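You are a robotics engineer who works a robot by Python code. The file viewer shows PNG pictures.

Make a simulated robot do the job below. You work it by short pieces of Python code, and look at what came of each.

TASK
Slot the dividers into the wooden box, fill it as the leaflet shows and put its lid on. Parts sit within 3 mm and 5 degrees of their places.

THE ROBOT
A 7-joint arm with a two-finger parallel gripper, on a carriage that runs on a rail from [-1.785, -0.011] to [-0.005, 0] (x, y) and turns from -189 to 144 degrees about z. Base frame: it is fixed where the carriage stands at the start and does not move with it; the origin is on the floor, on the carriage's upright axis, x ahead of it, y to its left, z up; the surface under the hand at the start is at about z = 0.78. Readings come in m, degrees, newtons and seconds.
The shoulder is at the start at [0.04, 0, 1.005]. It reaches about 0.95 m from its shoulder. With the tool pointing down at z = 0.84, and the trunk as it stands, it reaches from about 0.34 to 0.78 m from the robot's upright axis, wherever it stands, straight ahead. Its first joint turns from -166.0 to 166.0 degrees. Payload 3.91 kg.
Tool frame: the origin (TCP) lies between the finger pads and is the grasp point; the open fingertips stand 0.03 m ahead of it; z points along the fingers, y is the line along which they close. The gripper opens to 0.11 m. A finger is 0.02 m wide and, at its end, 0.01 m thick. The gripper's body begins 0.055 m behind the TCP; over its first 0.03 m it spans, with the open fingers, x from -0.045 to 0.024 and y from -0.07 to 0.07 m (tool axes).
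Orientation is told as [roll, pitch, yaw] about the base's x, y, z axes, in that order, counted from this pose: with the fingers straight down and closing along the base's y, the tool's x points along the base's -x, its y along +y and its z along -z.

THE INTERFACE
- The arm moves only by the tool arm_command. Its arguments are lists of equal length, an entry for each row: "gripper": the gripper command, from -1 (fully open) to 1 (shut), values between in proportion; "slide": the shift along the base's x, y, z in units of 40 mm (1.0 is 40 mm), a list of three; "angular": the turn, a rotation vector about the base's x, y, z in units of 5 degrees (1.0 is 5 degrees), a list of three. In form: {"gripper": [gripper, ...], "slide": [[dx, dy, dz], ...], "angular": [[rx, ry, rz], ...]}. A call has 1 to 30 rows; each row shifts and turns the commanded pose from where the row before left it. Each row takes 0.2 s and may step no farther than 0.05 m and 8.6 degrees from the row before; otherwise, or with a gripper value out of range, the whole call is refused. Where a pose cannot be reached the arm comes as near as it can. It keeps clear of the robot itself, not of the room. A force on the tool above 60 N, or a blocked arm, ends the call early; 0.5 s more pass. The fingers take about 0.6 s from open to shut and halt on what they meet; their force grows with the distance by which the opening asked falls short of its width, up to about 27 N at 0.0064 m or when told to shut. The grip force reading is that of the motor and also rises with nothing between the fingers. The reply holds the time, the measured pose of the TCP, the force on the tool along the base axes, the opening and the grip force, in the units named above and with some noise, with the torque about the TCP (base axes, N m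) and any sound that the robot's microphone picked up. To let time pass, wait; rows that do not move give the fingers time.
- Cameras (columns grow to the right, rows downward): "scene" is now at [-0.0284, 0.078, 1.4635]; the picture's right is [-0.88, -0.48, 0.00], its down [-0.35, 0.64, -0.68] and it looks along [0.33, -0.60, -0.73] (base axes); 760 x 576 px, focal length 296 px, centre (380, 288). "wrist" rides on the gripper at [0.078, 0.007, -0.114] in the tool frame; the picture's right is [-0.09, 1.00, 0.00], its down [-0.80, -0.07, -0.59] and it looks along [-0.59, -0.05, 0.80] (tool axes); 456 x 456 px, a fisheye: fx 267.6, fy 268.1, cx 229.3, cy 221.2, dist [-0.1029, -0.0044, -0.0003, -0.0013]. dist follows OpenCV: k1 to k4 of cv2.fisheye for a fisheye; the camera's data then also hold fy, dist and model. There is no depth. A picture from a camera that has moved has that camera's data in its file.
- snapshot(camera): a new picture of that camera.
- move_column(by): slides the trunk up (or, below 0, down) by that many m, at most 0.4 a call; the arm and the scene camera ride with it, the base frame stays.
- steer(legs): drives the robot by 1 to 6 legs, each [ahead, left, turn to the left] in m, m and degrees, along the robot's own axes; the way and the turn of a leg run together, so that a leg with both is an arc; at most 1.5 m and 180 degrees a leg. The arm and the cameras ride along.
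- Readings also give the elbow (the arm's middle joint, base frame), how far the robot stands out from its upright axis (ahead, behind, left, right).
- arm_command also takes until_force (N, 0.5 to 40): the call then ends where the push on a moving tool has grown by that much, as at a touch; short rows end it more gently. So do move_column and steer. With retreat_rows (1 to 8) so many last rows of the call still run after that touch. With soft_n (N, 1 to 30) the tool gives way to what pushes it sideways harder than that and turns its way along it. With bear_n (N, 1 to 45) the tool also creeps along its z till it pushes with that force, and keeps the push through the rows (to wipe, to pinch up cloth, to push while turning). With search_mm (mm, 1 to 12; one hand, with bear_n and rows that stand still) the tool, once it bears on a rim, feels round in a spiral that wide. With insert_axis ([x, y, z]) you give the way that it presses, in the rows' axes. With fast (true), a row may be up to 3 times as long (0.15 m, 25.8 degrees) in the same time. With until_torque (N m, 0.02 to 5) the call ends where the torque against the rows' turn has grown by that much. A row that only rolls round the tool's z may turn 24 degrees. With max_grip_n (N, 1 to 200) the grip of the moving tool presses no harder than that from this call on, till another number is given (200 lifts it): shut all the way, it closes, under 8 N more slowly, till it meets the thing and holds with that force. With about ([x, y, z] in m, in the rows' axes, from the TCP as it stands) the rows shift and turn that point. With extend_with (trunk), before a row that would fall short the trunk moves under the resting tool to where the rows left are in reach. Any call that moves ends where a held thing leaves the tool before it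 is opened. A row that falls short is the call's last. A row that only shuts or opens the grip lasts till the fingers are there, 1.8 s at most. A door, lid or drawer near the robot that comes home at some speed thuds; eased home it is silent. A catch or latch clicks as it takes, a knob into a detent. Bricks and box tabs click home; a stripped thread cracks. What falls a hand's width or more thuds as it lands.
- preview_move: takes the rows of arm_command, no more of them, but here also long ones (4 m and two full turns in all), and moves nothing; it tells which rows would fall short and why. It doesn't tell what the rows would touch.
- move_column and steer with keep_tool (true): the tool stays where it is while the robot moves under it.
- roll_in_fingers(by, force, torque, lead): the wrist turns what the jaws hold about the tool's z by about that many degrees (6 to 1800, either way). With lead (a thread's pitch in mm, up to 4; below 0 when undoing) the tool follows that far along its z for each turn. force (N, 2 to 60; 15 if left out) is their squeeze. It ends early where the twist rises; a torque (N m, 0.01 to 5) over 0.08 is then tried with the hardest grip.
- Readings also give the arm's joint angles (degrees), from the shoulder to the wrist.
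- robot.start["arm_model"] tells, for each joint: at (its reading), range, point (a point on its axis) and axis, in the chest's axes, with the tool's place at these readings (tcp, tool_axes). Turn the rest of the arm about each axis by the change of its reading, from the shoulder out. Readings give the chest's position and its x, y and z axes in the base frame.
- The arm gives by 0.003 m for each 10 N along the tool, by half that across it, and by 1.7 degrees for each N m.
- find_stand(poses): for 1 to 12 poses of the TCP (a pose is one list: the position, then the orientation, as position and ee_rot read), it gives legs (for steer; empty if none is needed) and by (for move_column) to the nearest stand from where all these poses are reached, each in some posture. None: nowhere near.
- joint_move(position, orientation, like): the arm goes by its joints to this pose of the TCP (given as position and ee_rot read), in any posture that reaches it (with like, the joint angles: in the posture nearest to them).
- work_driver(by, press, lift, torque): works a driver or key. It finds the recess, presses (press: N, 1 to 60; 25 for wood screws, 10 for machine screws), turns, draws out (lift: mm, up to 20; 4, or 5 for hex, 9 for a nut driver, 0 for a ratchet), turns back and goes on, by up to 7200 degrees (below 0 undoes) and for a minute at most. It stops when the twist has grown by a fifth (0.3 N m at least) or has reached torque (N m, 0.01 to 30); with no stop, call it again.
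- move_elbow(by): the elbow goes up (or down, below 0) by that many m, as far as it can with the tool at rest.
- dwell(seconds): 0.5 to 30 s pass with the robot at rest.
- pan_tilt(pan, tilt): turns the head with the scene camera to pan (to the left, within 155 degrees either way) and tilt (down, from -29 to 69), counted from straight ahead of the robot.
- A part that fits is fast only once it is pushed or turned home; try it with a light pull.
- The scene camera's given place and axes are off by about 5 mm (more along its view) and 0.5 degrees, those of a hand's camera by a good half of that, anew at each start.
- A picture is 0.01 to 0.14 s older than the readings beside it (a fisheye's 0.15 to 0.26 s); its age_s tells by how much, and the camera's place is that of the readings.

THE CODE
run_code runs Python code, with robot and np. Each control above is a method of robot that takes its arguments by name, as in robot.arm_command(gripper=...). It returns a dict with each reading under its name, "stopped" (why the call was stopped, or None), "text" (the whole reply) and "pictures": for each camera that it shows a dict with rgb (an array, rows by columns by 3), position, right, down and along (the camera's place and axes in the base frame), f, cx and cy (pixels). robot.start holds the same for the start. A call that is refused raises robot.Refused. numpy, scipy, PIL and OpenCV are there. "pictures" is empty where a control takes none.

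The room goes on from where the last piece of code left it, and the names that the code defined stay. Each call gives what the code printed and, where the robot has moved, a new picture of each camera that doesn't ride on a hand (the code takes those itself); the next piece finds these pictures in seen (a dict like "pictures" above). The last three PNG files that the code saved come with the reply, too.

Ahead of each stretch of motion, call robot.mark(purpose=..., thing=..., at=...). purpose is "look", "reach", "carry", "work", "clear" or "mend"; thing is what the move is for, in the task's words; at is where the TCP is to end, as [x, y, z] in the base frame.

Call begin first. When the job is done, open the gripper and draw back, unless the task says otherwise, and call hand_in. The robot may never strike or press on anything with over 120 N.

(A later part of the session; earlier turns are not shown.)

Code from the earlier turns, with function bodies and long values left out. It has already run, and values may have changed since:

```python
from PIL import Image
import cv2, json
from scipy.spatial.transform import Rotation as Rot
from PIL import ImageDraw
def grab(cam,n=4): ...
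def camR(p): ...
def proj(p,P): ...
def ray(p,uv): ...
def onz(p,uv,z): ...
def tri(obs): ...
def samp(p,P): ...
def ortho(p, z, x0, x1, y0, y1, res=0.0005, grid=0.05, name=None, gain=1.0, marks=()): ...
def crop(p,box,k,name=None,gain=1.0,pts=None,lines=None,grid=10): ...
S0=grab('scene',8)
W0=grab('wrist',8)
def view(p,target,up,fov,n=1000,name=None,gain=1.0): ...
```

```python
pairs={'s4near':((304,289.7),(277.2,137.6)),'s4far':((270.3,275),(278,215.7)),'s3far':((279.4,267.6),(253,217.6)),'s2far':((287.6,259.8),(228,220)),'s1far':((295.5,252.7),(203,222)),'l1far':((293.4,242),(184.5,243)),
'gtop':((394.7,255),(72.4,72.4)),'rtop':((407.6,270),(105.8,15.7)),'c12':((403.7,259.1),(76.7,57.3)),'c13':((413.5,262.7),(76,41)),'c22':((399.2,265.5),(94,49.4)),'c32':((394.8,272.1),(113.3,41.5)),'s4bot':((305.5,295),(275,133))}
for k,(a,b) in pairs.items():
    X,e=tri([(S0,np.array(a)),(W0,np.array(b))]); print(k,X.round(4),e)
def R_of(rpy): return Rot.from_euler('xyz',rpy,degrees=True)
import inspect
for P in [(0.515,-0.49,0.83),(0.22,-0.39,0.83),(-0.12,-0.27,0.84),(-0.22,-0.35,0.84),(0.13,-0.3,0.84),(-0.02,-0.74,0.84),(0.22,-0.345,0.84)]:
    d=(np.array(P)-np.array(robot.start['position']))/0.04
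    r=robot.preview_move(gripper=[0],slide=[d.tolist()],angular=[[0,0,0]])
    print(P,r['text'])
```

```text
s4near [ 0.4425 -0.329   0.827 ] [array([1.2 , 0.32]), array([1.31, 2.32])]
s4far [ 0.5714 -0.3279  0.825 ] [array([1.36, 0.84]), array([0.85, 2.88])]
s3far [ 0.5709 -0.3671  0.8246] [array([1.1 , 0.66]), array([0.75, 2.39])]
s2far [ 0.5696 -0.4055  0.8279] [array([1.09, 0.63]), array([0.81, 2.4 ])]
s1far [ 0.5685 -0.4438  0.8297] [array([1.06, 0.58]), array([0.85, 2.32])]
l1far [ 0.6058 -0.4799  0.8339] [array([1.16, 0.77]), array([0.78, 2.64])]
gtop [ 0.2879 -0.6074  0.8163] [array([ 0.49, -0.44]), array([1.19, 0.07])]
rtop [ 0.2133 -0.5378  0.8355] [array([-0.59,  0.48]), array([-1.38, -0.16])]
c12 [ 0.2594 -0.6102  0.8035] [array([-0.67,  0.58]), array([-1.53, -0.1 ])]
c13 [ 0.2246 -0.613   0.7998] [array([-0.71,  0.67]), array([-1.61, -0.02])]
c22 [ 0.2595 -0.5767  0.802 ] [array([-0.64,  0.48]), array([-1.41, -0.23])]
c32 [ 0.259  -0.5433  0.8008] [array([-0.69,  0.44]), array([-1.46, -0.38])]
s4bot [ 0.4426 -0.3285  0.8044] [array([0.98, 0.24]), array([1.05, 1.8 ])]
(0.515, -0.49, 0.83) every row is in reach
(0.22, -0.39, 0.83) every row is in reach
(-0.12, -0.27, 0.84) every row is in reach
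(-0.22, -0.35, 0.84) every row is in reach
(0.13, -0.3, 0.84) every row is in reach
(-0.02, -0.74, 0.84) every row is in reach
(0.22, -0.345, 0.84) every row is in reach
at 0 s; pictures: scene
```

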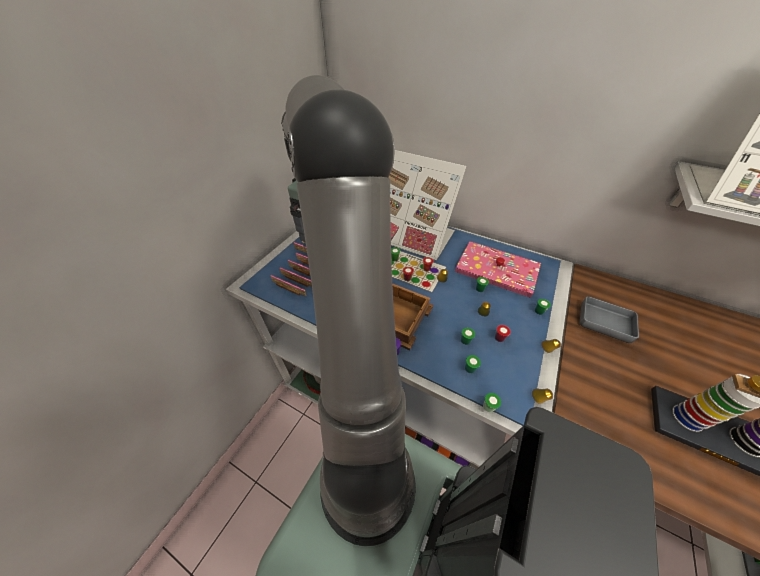

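```python
R0=np.diag([-1.,1,-1])
st=dict(pos=np.array(robot.start['position'],float),R=Rot.identity(),g=-1.0,last=robot.start)
def g_of(gap): return float(np.clip(1-gap/0.055,-1,1))
def show(r):
    print('t',r['clock'],'pos',r['position'],'rot',r['ee_rot'],'F',r['ft_force'],'T',r['wrist_torque'],'gap',r['finger_gap'],'gf',r['grasp_force'],'stopped',r['stopped'], {k:v for k,v in r.items() if k not in robot.start and k not in ('pictures','text')})
    extra=[l for l in r['text'].split('\n') if not any(l.startswith(k) for k in list(robot.start.keys()))]
    if extra: print('   ',extra)
def send(poses,rots,gs,quiet=False,**kw):
    sl=[];an=[];p=st['pos'].copy();R=st['R']
    for q,Q in zip(poses,rots):
        sl.append(((np.array(q)-p)/0.04).tolist()); an.append((np.degrees((Q*R.inv()).as_rotvec())/5).tolist()); p=np.array(q,float);R=Q
    r=robot.arm_command(gripper=[float(g) for g in gs],slide=sl,angular=an,**kw)
    st['last']=r; st['g']=gs[-1]
    if r['stopped'] is None and not any(k in kw for k in('bear_n','soft_n')): st['pos']=p; st['R']=R
    else: st['pos']=np.array(r['position'],float); st['R']=R_of(r['ee_rot'])
    if not quiet: show(r)
    return r
def plan(way,rot=None,gap=None,v=0.036,w=7.0,rad=0.04,rspan=(0,1),gspan=(0,0.7),nmin=2):
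    pts=[st['pos']]+[np.array(p,float) for p in way]
    dense=[pts[0]]
    for i in range(1,len(pts)-1):
        a,b,c=pts[i-1],pts[i],pts[i+1]; la=np.linalg.norm(b-a); lc=np.linalg.norm(c-b)
        A=b+(a-b)/max(la,1e-9)*min(rad,la*0.5); C=b+(c-b)/max(lc,1e-9)*min(rad,lc*0.5)
        for t in np.linspace(0,1,12): dense.append((1-t)**2*A+2*t*(1-t)*b+t*t*C)
    dense.append(pts[-1]); dense=np.array(dense); s=np.r_[0,np.cumsum(np.linalg.norm(np.diff(dense,axis=0),axis=1))]; L=s[-1]
    Rg=st['R'] if rot is None else (rot if isinstance(rot,Rot) else R_of(rot)); dv=(Rg*st['R'].inv()).as_rotvec(); ang=np.degrees(np.linalg.norm(dv))
    n=max(nmin,int(np.ceil(max(L/v,ang/w/(rspan[1]-rspan[0])))))
    while True:
        wts=np.ones(n+ (2 if n>2 else 0)); m=len(wts)
        if m>3: wts[0]=wts[-1]=0.35; wts[1]=wts[-2]=0.75
        if L*wts.max()/wts.sum()<=0.048 and ang/(rspan[1]-rspan[0])*wts.max()/wts.sum()<=8.3: break
        n+=1
    u=np.cumsum(wts)/wts.sum()
    P=[np.array([np.interp(x*L,s,dense[:,k]) for k in range(3)]) for x in u]
    f=lambda x,sp: float(np.clip((x-sp[0])/(sp[1]-sp[0]),0,1))
    Rs=[Rot.from_rotvec(dv*f(x,rspan))*st['R'] for x in u]
    g1=st['g'] if gap is None else g_of(gap)
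    G=[st['g']+(g1-st['g'])*f(x,gspan) for x in u]
    return P,Rs,G
def go(way,rot=None,gap=None,kw={},**a):
    P,Rs,G=plan(way,rot,gap,**a)
    for i in range(0,len(P),30):
        r=send(P[i:i+30],Rs[i:i+30],G[i:i+30],**kw)
        if r['stopped']: break
    return r
import time
Wp={'0':W0}; W0['tcp']=np.array(robot.start['position']); W0['rpy']=np.array(robot.start['ee_rot'])
def wsnap(name,n=6):
    time.sleep(0.3)
    p=grab('wrist',n); p['tcp']=np.array(st['last']['position']); p['rpy']=np.array(st['last']['ee_rot']); p['gap']=st['last']['finger_gap']; Wp[name]=p; return p
print([robot.snapshot(camera='wrist')['pictures']['wrist']['position'].round(5).tolist() for i in range(3)])
robot.mark(purpose='reach',thing='first long divider',at=[0.51,-0.52,0.835])
r=go([(0.455,-0.46,0.96)],gap=0.05)
print(r['text'])
W=wsnap('1')
crop(W,(0,0,456,300),3,'a.png',gain=1.2,grid=20)
```

```text
[[0.3262, -0.3837, 1.1551], [0.3262, -0.3837, 1.1551], [0.3262, -0.3837, 1.1551]]
t 1.7 pos [0.456, -0.4586, 0.9614] rot [0.1, 0.1, 0.0] F [-0.3, 0.1, 0.0] T [-0.02, 0.0, -0.01] gap 0.0502 gf 0.0 stopped None {"joints allow a turn about the tool's z of": [240.0, -150.0]}
    ["joints allow a turn about the tool's z of: [240.0, -150.0]"]
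clock: 1.7
position: [0.456, -0.4586, 0.9614]
ee_rot: [0.1, 0.1, 0.0]
ft_force: [-0.3, 0.1, 0.0]
wrist_torque: [-0.02, 0.0, -0.01]
finger_gap: 0.0502
grasp_force: 0.0
joint angles: [56.3, 40.8, 14.2, 72.8, -10.0, 67.8, -41.6]
elbow: [0.2046, -0.2218, 1.27]
joints allow a turn about the tool's z of: [240.0, -150.0]
trunk travel left (down, up): [-0.45, 0.14]
robot x, y, heading: [0.0015, -0.0028, -0.0]
stands out: [0.511, 1.995, 0.22, 0.515]
chest position: [0.0005, 0.0, 1.0054]
chest axes: [[1.0, 0.0, 0.0], [0.0, 1.0, 0.0], [0.0, 0.0, 1.0]]
head pan, tilt: [-61.4, 47.1]
at 2 s; pictures: scene, a.png
```

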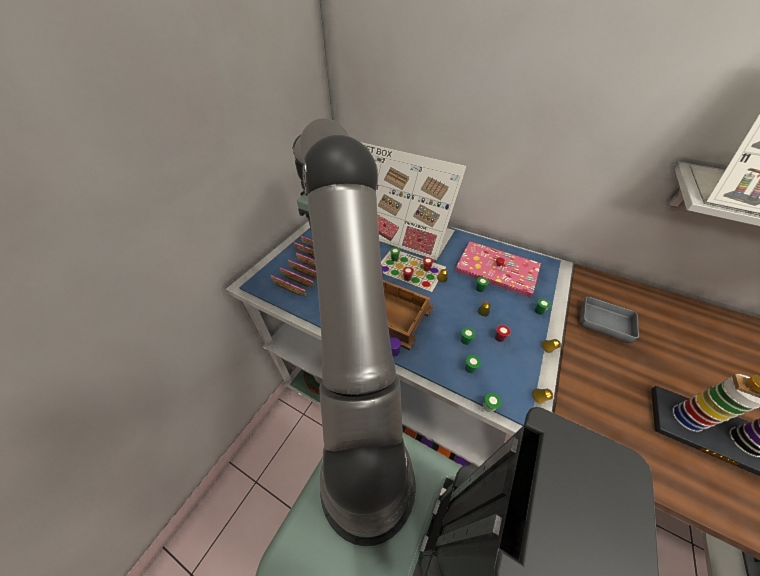

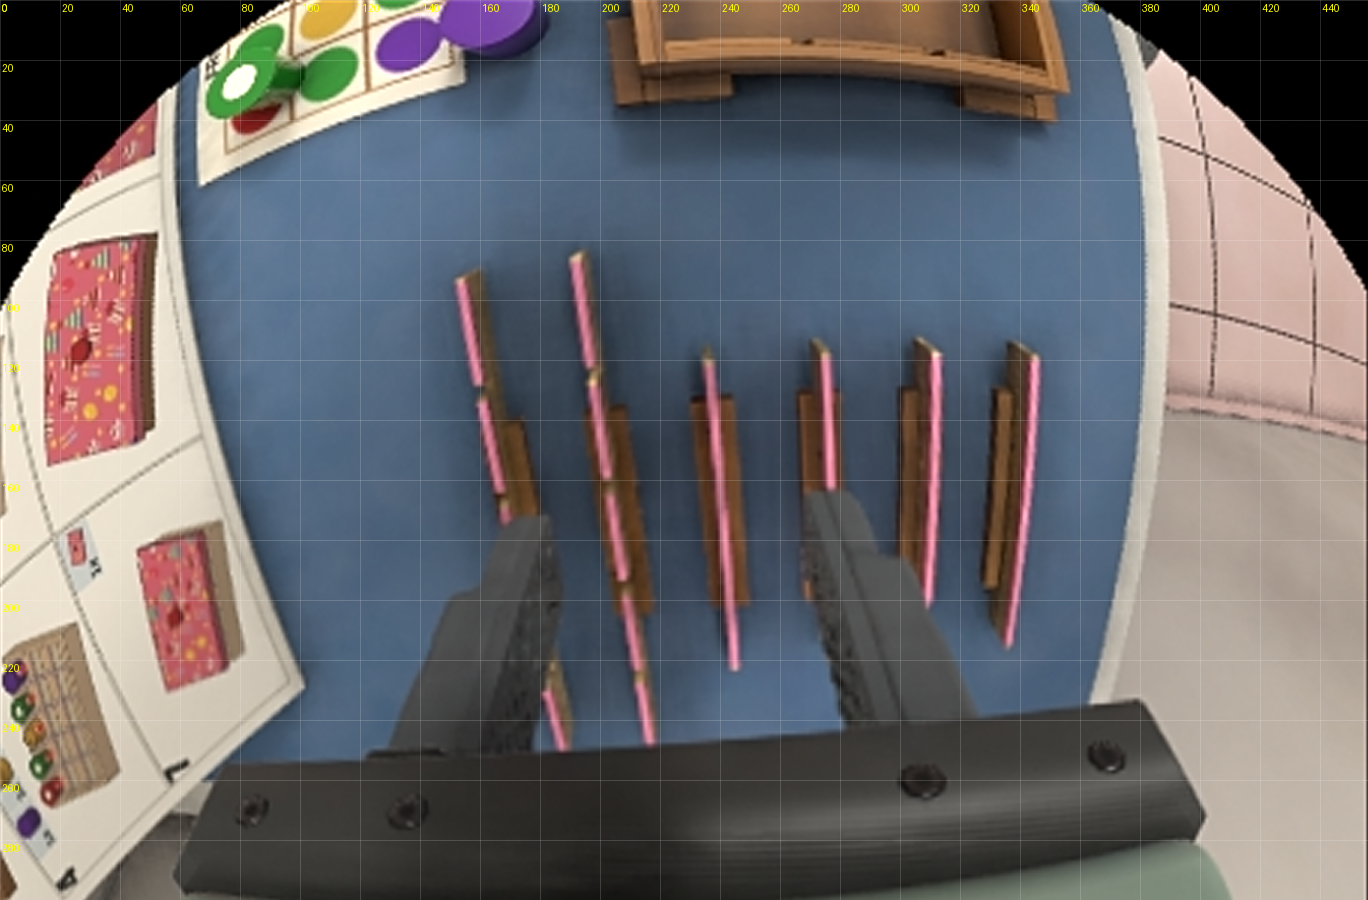

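```python
W1=Wp['1']; print({k:v for k,v in W1.items() if k!='rgb'})
crop(W1,(145,75,355,255),7,'a.png',gain=1.3)
crop(W1,(55,0,365,70),5,'b.png',gain=1.3)
S1=grab('scene',8)
crop(S1,(355,135,475,260),10,'c.png',grid=0)
```

```text
{'position': array([ 0.3781, -0.4519,  1.0748]), 'right': array([0.0886, 0.996 , 0.0013]), 'down': array([ 0.8026, -0.0722,  0.5922]), 'along': array([ 0.59  , -0.0514, -0.8058]), 'f': 267.6, 'cx': 229.3, 'cy': 221.2, 'fy': 268.1, 'dist': array([-0.1029, -0.0044, -0.0003, -0.0013]), 'model': 'fisheye', 'age_s': 0.212, 'tcp': array([ 0.456 , -0.4586,  0.9614]), 'rpy': array([0.1, 0.1, 0. ]), 'gap': 0.0502}
at 2 s; pictures: a.png, b.png, c.png
```

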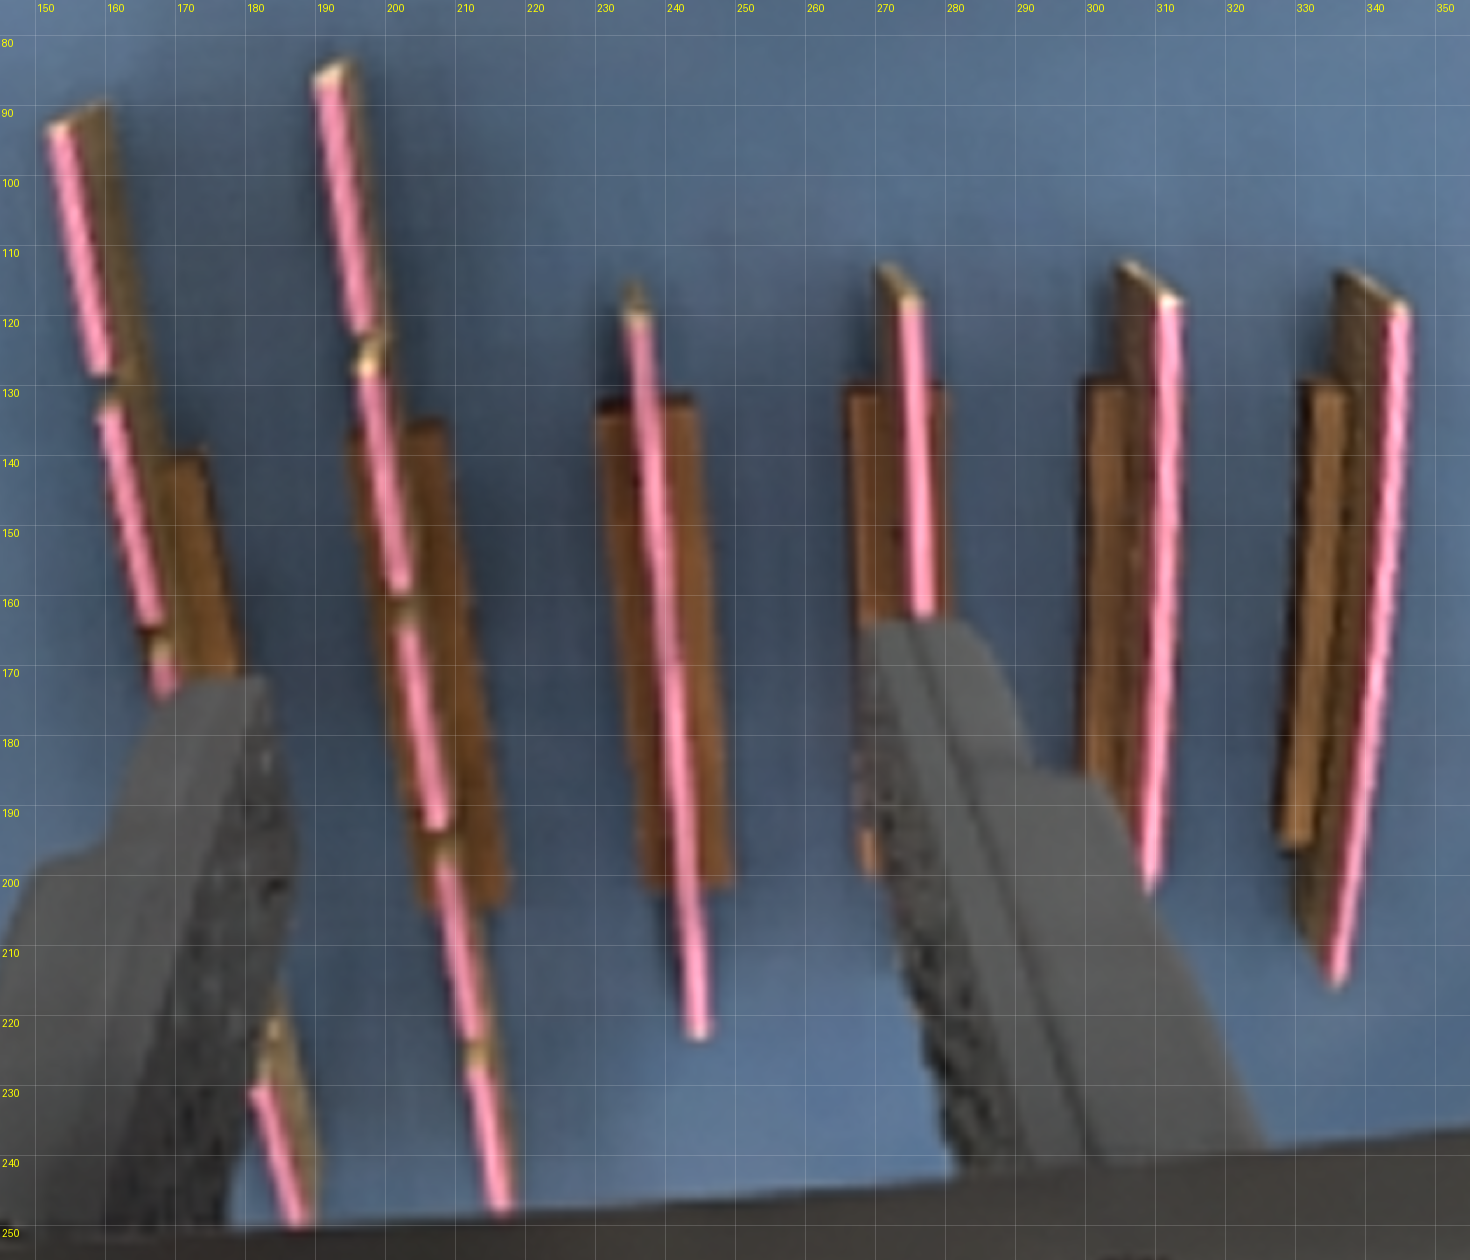

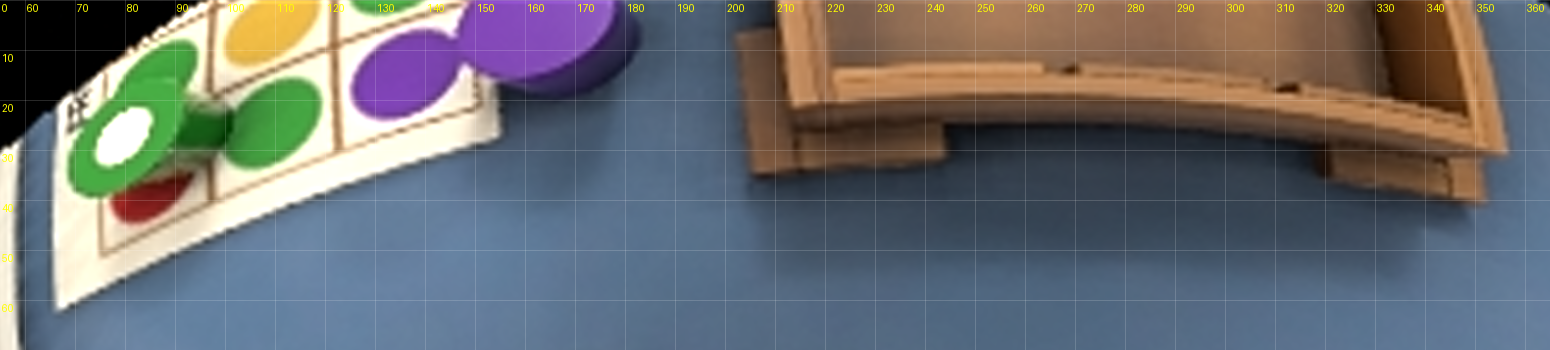

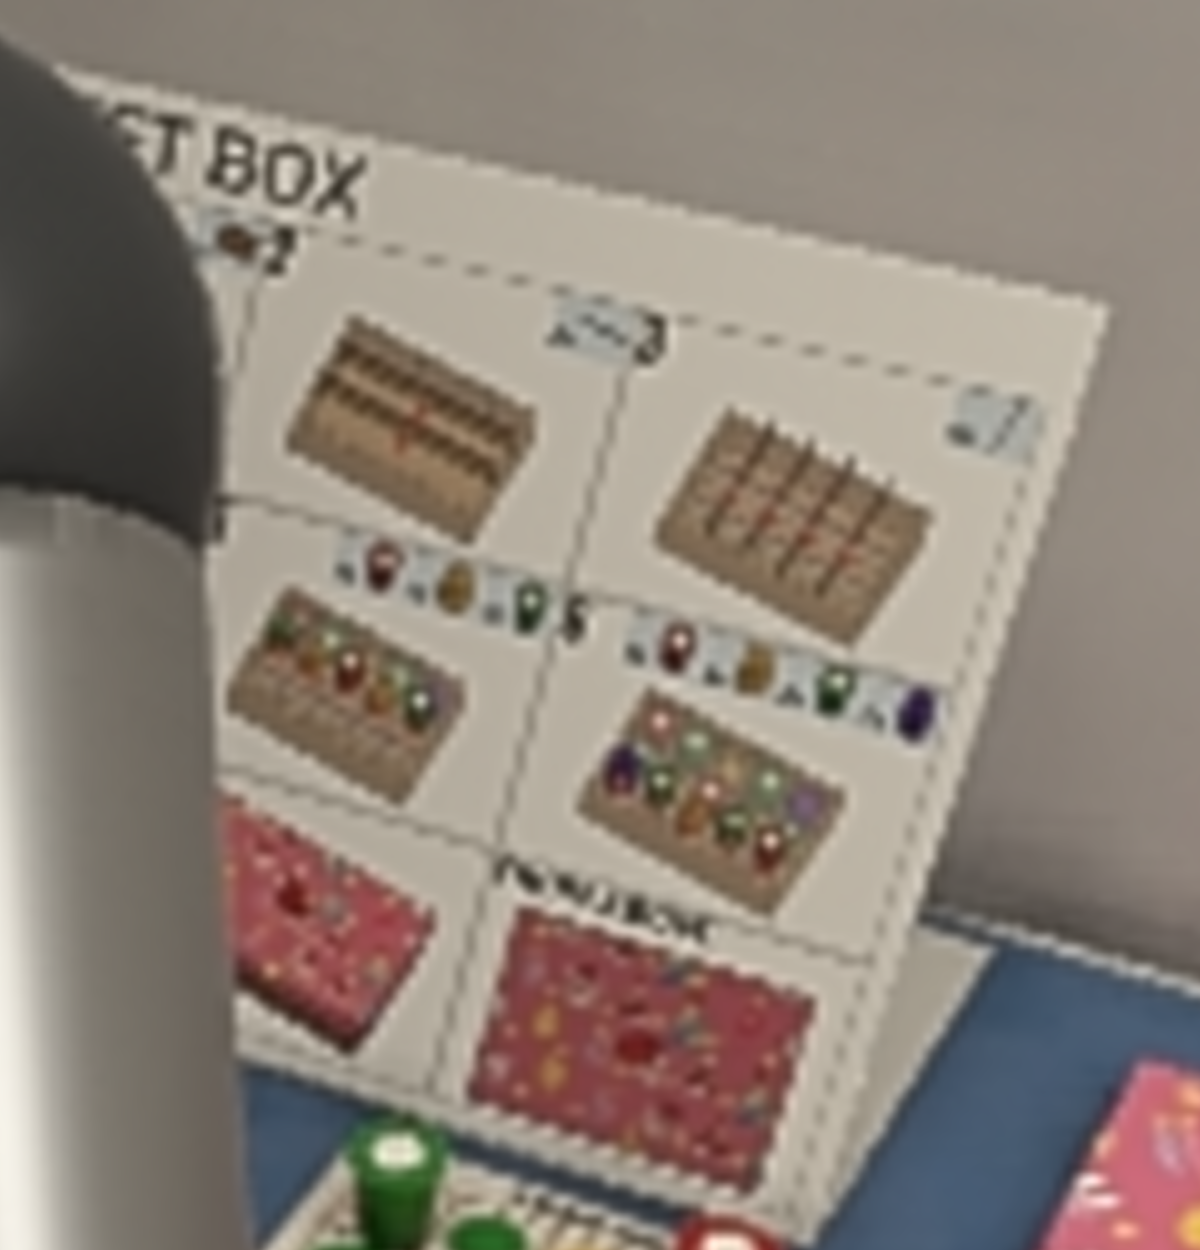

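```python
OBS={
'L1n':{'0':(130.4,126.5),'1':(153.2,93)},
'L2n':{'0':(156.6,121),'1':(191.6,86.3)},
's1n':{'0':(190,145),'1':(236,120)},
's2n':{'0':(218.8,141.9),'1':(275,117.7)},
's3n':{'0':(248,139.6),'1':(312,117.6)},
's4n':{'0':(277.2,137.6),'1':(345,118.5)},
's1f':{'0':(203,222.1),'1':(244.8,223.3)},
's4f':{'0':(278,215.9),'1':(335.7,216)},
's4b':{'0':(274.7,132.8),'1':(336.5,113.5)},
'L1b':{'0':(136,122.3),'1':(159.7,89.4)},
'card1':{'0':(65.4,97),'1':(66,62.2)},
'card2':{'0':(130,72.3),'1':(155,27.7)},
'gtop':{'0':(72.4,72.4),'1':(79.5,27.4)},
'slotA':{'0':(206.3,61.7),'1':(269,14)},
'slotB':{'0':(243.7,58.1),'1':(312.5,17.7)},
'boxA':{'0':(166,72.7),'1':(213.2,21.2)},
'footA':{'0':(166,79.5),'1':(205.5,35)},
'footB':{'0':(286.7,68.4),'1':(352.3,40.4)},
'L1e1':{'0':(136,152.5),'1':(159.2,128.6)},
'L2e1':{'0':(161.6,148.3),'1':(196.6,122.6)},
'L2e2':{'0':(167.6,174.5),'1':(202,159.6)},
'L2e3':{'0':(173.3,199.7),'1':(207.4,193.4)},
'L2e4':{'0':(178.7,221.8),'1':(212.3,223.2)},
}
for k,o in OBS.items():
    X,e=tri([(Wp[n],np.array(uv)) for n,uv in o.items()]); print(k,X.round(4),e)
def toolpts(p,T):
    Rm=R_of(p['rpy']).as_matrix()@R0
    return p['tcp']+np.asarray(T)@Rm.T
for n,gap in(('0',0.1099),('1',0.0502)):
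    p=Wp[n]
    T=[(x,s*gap/2,0.03) for s in(-1,1) for x in(0.01,-0.01)]
    print(n,proj(p,toolpts(p,T)).round(1))
    Rm=R_of(p['rpy']).as_matrix()@R0
    print((p['position']-p['tcp'])@Rm, camR(p)@Rm)
```

```text
L1n [ 0.4056 -0.5342  0.7998] [array([-0.28, -0.15]), array([0.38, 0.22])]
L2n [ 0.4056 -0.4928  0.7988] [array([-0.1 , -0.09]), array([0.14, 0.12])]
s1n [ 0.4498 -0.4505  0.7978] [array([-0.16, -0.27]), array([0.22, 0.37])]
s2n [ 0.4488 -0.409   0.8001] [array([-0.16, -0.33]), array([0.21, 0.43])]
s3n [ 0.448  -0.3681  0.8026] [array([-0.11, -0.26]), array([0.14, 0.34])]
s4n [ 0.4474 -0.3267  0.8017] [array([-0.1 , -0.26]), array([0.12, 0.33])]
s1f [ 0.5854 -0.45    0.7997] [array([ 0.  , -0.37]), array([-0.  ,  0.47])]
s4f [ 0.5839 -0.3253  0.8   ] [array([-0. , -0.2]), array([0.  , 0.24])]
s4b [ 0.449  -0.3258  0.773 ] [array([-0.17, -0.42]), array([0.21, 0.51])]
L1b [ 0.4047 -0.5313  0.7819] [array([-0.34, -0.2 ]), array([0.46, 0.27])]
card1 [ 0.3228 -0.6527  0.7868] [array([-0.45,  0.15]), array([ 0.58, -0.19])]
card2 [ 0.3212 -0.5295  0.7775] [array([-0.36, -0.09]), array([0.46, 0.13])]
gtop [ 0.2871 -0.6079  0.8203] [array([-0.44,  0.12]), array([ 0.58, -0.15])]
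slotA [ 0.3288 -0.411   0.8284] [array([0.07, 0.06]), array([-0.09, -0.07])]
slotB [ 0.3277 -0.3661  0.8224] [array([-0.23, -0.23]), array([0.28, 0.29])]
boxA [ 0.335  -0.4623  0.8269] [array([-0.06, -0.04]), array([0.08, 0.05])]
footA [ 0.3462 -0.473   0.7891] [array([-0.39, -0.23]), array([0.51, 0.31])]
footB [ 0.3443 -0.3068  0.7904] [array([-0.29, -0.4 ]), array([0.34, 0.47])]
L1e1 [ 0.4484 -0.5343  0.7997] [array([-0.22, -0.2 ]), array([0.3 , 0.28])]
L2e1 [ 0.447  -0.4917  0.8031] [array([-0.24, -0.3 ]), array([0.32, 0.41])]
L2e2 [ 0.4936 -0.4927  0.7963] [array([-0.11, -0.25]), array([0.15, 0.33])]
L2e3 [ 0.5387 -0.4922  0.7969] [array([-0.09, -0.46]), array([0.12, 0.61])]
L2e4 [ 0.5837 -0.492   0.7964] [array([ 0.  , -0.25]), array([-0.  ,  0.33])]
0 [[139.  178.3]
 [146.3 204.6]
 [314.8 164. ]
 [312.9 191.9]]
[ 0.0773  0.0081 -0.1137] [[-0.08809496  0.99611096 -0.00149676]
 [-0.8006782  -0.07170483 -0.59478806]
 [-0.59258223 -0.05119941  0.80388116]]
1 [[186.5 174.3]
 [191.7 202.1]
 [270.  167.6]
 [270.5 196.2]]
[ 0.0780978   0.00689767 -0.113252  ] [[-8.86063958e-02  9.96066684e-01  2.61636211e-04]
 [-8.01519452e-01 -7.11442436e-02 -5.93721369e-01]
 [-5.91367461e-01 -5.28172172e-02  8.04670658e-01]]
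at 2 s; pictures: none, as the robot has not moved
```

```python
r=go([(0.515,-0.534,0.90),(0.515,-0.534,0.862)],gap=0.028)
W2=wsnap('2')
print({k:v for k,v in W2.items() if k!='rgb'})
crop(W2,(0,0,456,300),3,'a.png',gain=1.2,grid=20)
crop(W2,(170,30,380,255),6,'b.png',gain=1.4)
```

```text
t 3.6 pos [0.5177, -0.5342, 0.8639] rot [0.0, 0.2, 0.0] F [-0.6, 0.1, -0.1] T [-0.01, -0.02, 0.01] gap 0.0282 gf 0.0 stopped None {"joints allow a turn about the tool's z of": [230.0, -140.0]}
    ["joints allow a turn about the tool's z of: [230.0, -140.0]"]
{'position': array([ 0.4398, -0.5245,  0.977 ]), 'right': array([8.740e-02, 9.961e-01, 3.000e-04]), 'down': array([ 0.8025, -0.0706,  0.5926]), 'along': array([ 0.5904, -0.0516, -0.8055]), 'f': 267.6, 'cx': 229.3, 'cy': 221.2, 'fy': 268.1, 'dist': array([-0.1029, -0.0044, -0.0003, -0.0013]), 'model': 'fisheye', 'age_s': 0.202, 'tcp': array([ 0.5177, -0.5342,  0.8639]), 'rpy': array([0. , 0.2, 0. ]), 'gap': 0.0282}
at 4 s; pictures: scene, a.png, b.png
```

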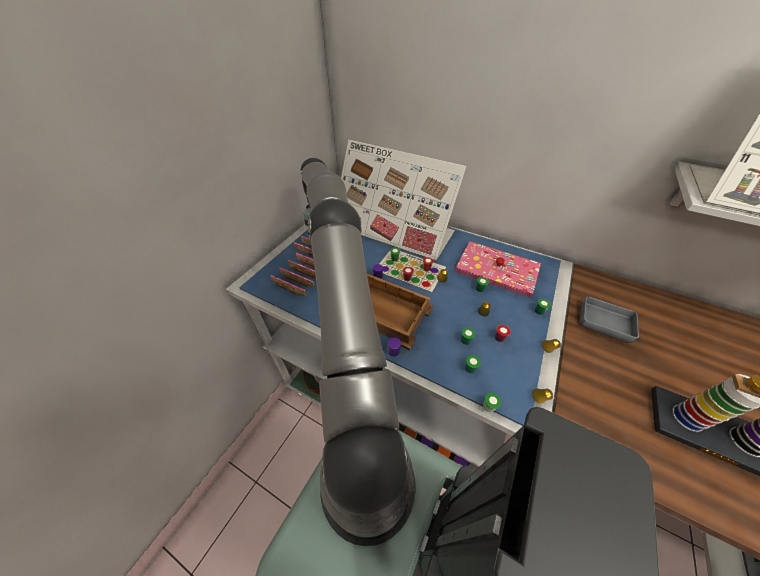

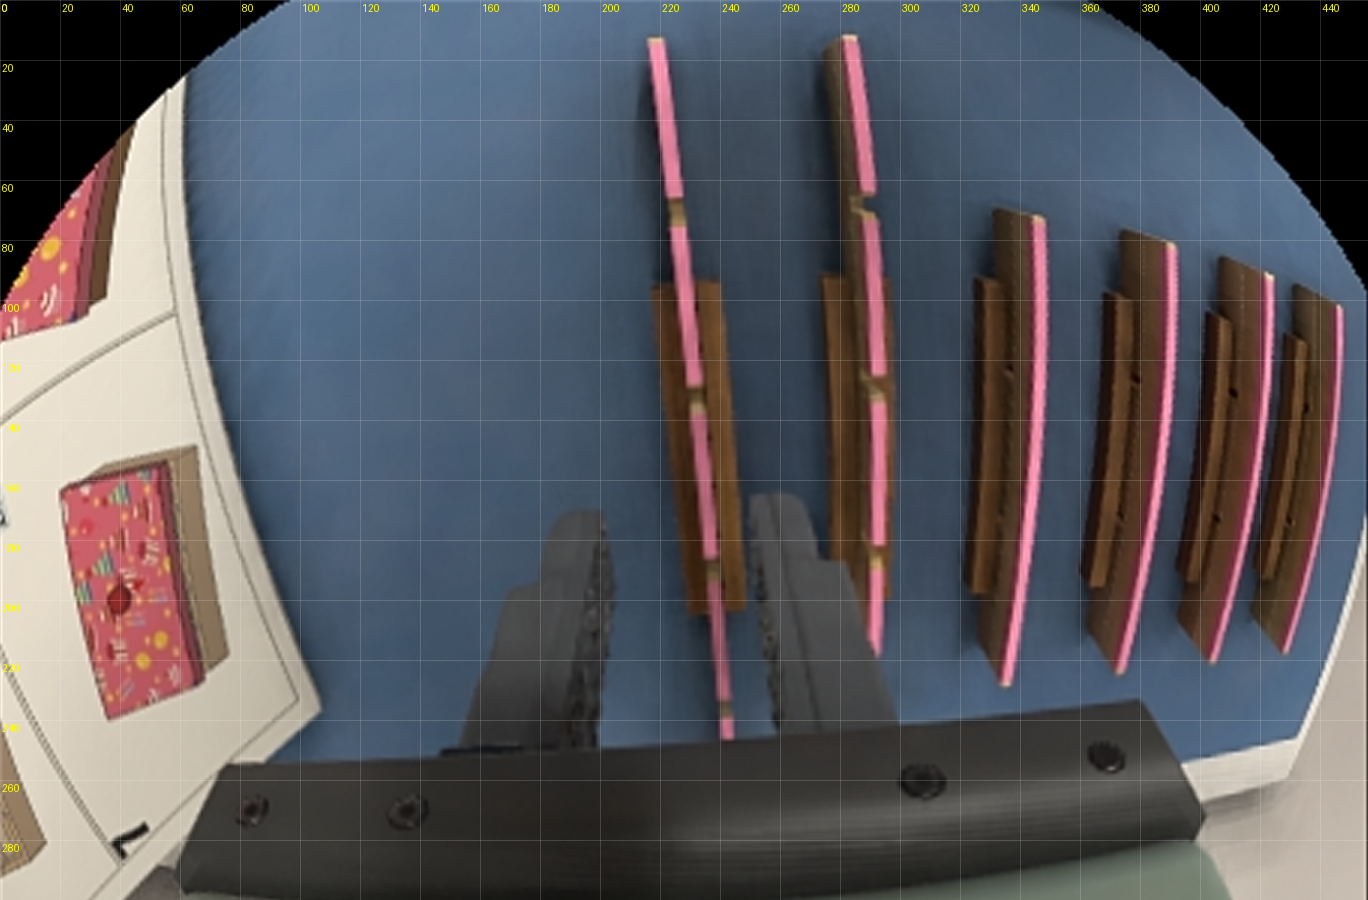

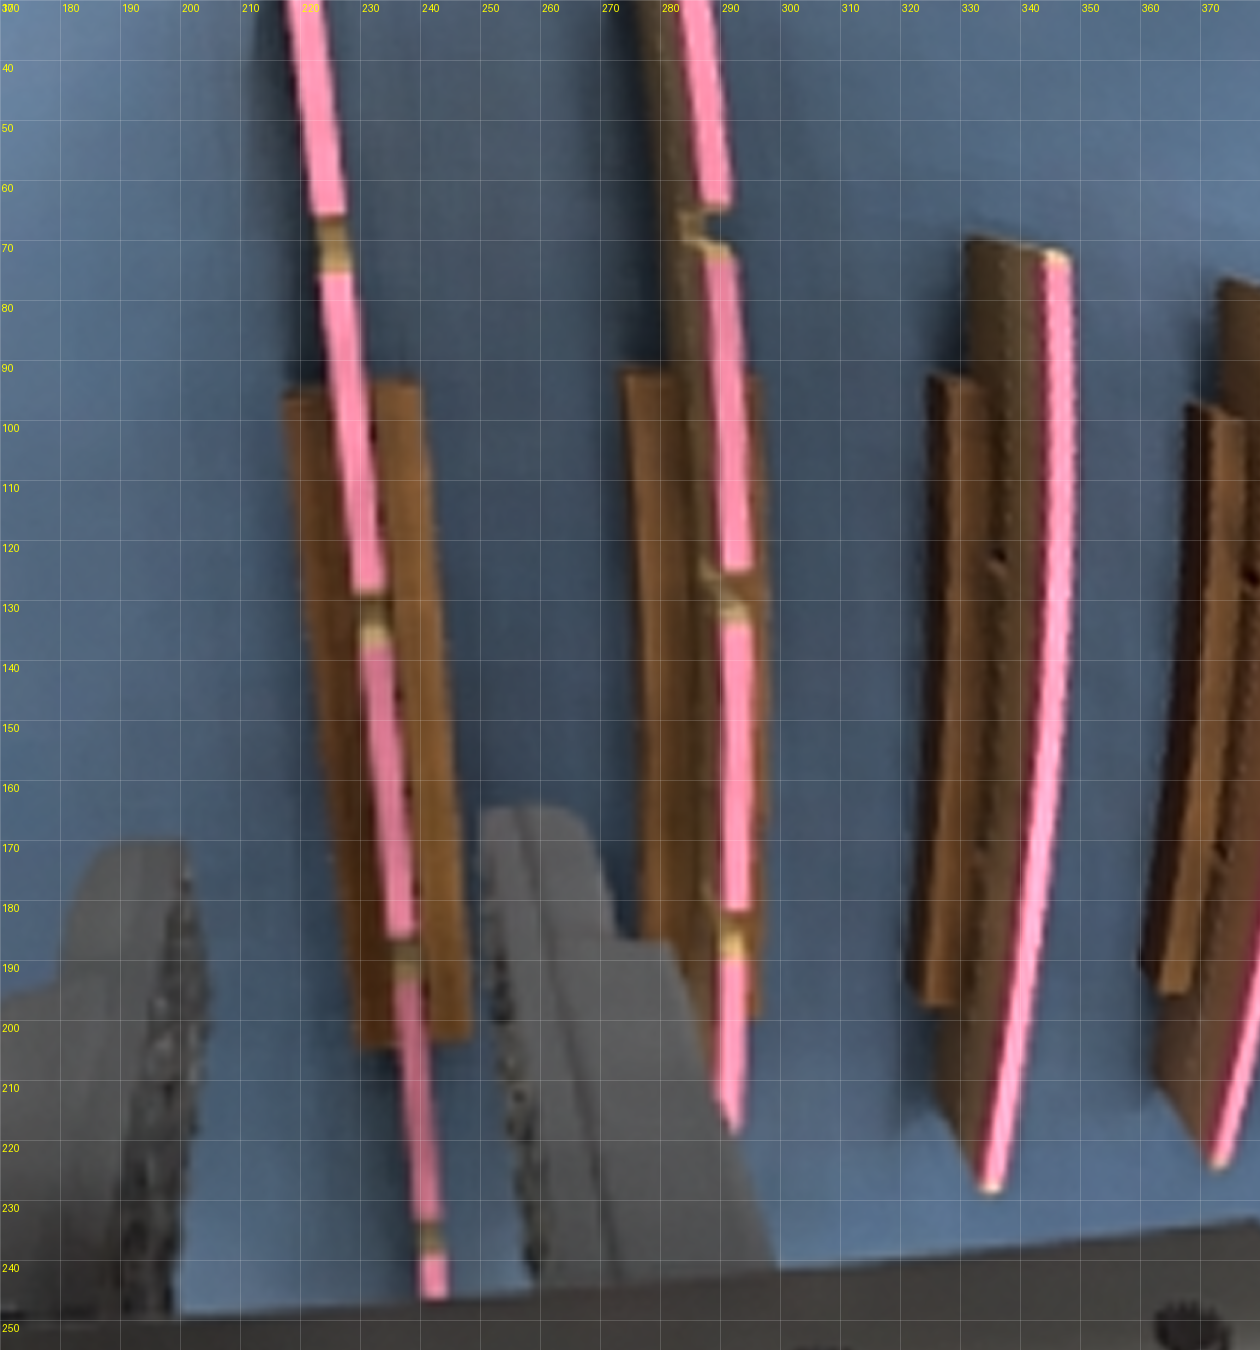

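```python
for i in range(5):
    time.sleep(0.25)
    s=robot.snapshot(camera='wrist'); p=s['pictures']['wrist']; print(p['position'],p['along'],p['right'],{k:v for k,v in s.items() if k!='pictures'})
print(st['last']['joint angles'])
crop(W2,(200,0,310,100),10,'a.png',gain=1.4,grid=5)
crop(W2,(315,60,456,240),7,'b.png',gain=1.4)
S2=grab('scene',8)
crop(S2,(355,245,455,365),10,'c.png',gain=1.2,grid=5)
```

```text
[ 0.4398 -0.5245  0.977 ] [ 0.5904 -0.0516 -0.8055] [8.740e-02 9.961e-01 3.000e-04] {'stopped': None, 'text': 'taken', 'taken': ''}
[ 0.4398 -0.5245  0.977 ] [ 0.5904 -0.0516 -0.8055] [8.740e-02 9.961e-01 3.000e-04] {'stopped': None, 'text': 'taken', 'taken': ''}
[ 0.4398 -0.5245  0.977 ] [ 0.5904 -0.0516 -0.8055] [8.740e-02 9.961e-01 3.000e-04] {'stopped': None, 'text': 'taken', 'taken': ''}
[ 0.4398 -0.5245  0.977 ] [ 0.5904 -0.0516 -0.8055] [8.740e-02 9.961e-01 3.000e-04] {'stopped': None, 'text': 'taken', 'taken': ''}
[ 0.4398 -0.5245  0.977 ] [ 0.5904 -0.0516 -0.8055] [8.740e-02 9.961e-01 3.000e-04] {'stopped': None, 'text': 'taken', 'taken': ''}
[52.3, 65.1, 12.1, 41.6, -11.5, 74.2, -43.9]
at 4 s; pictures: a.png, b.png, c.png
```

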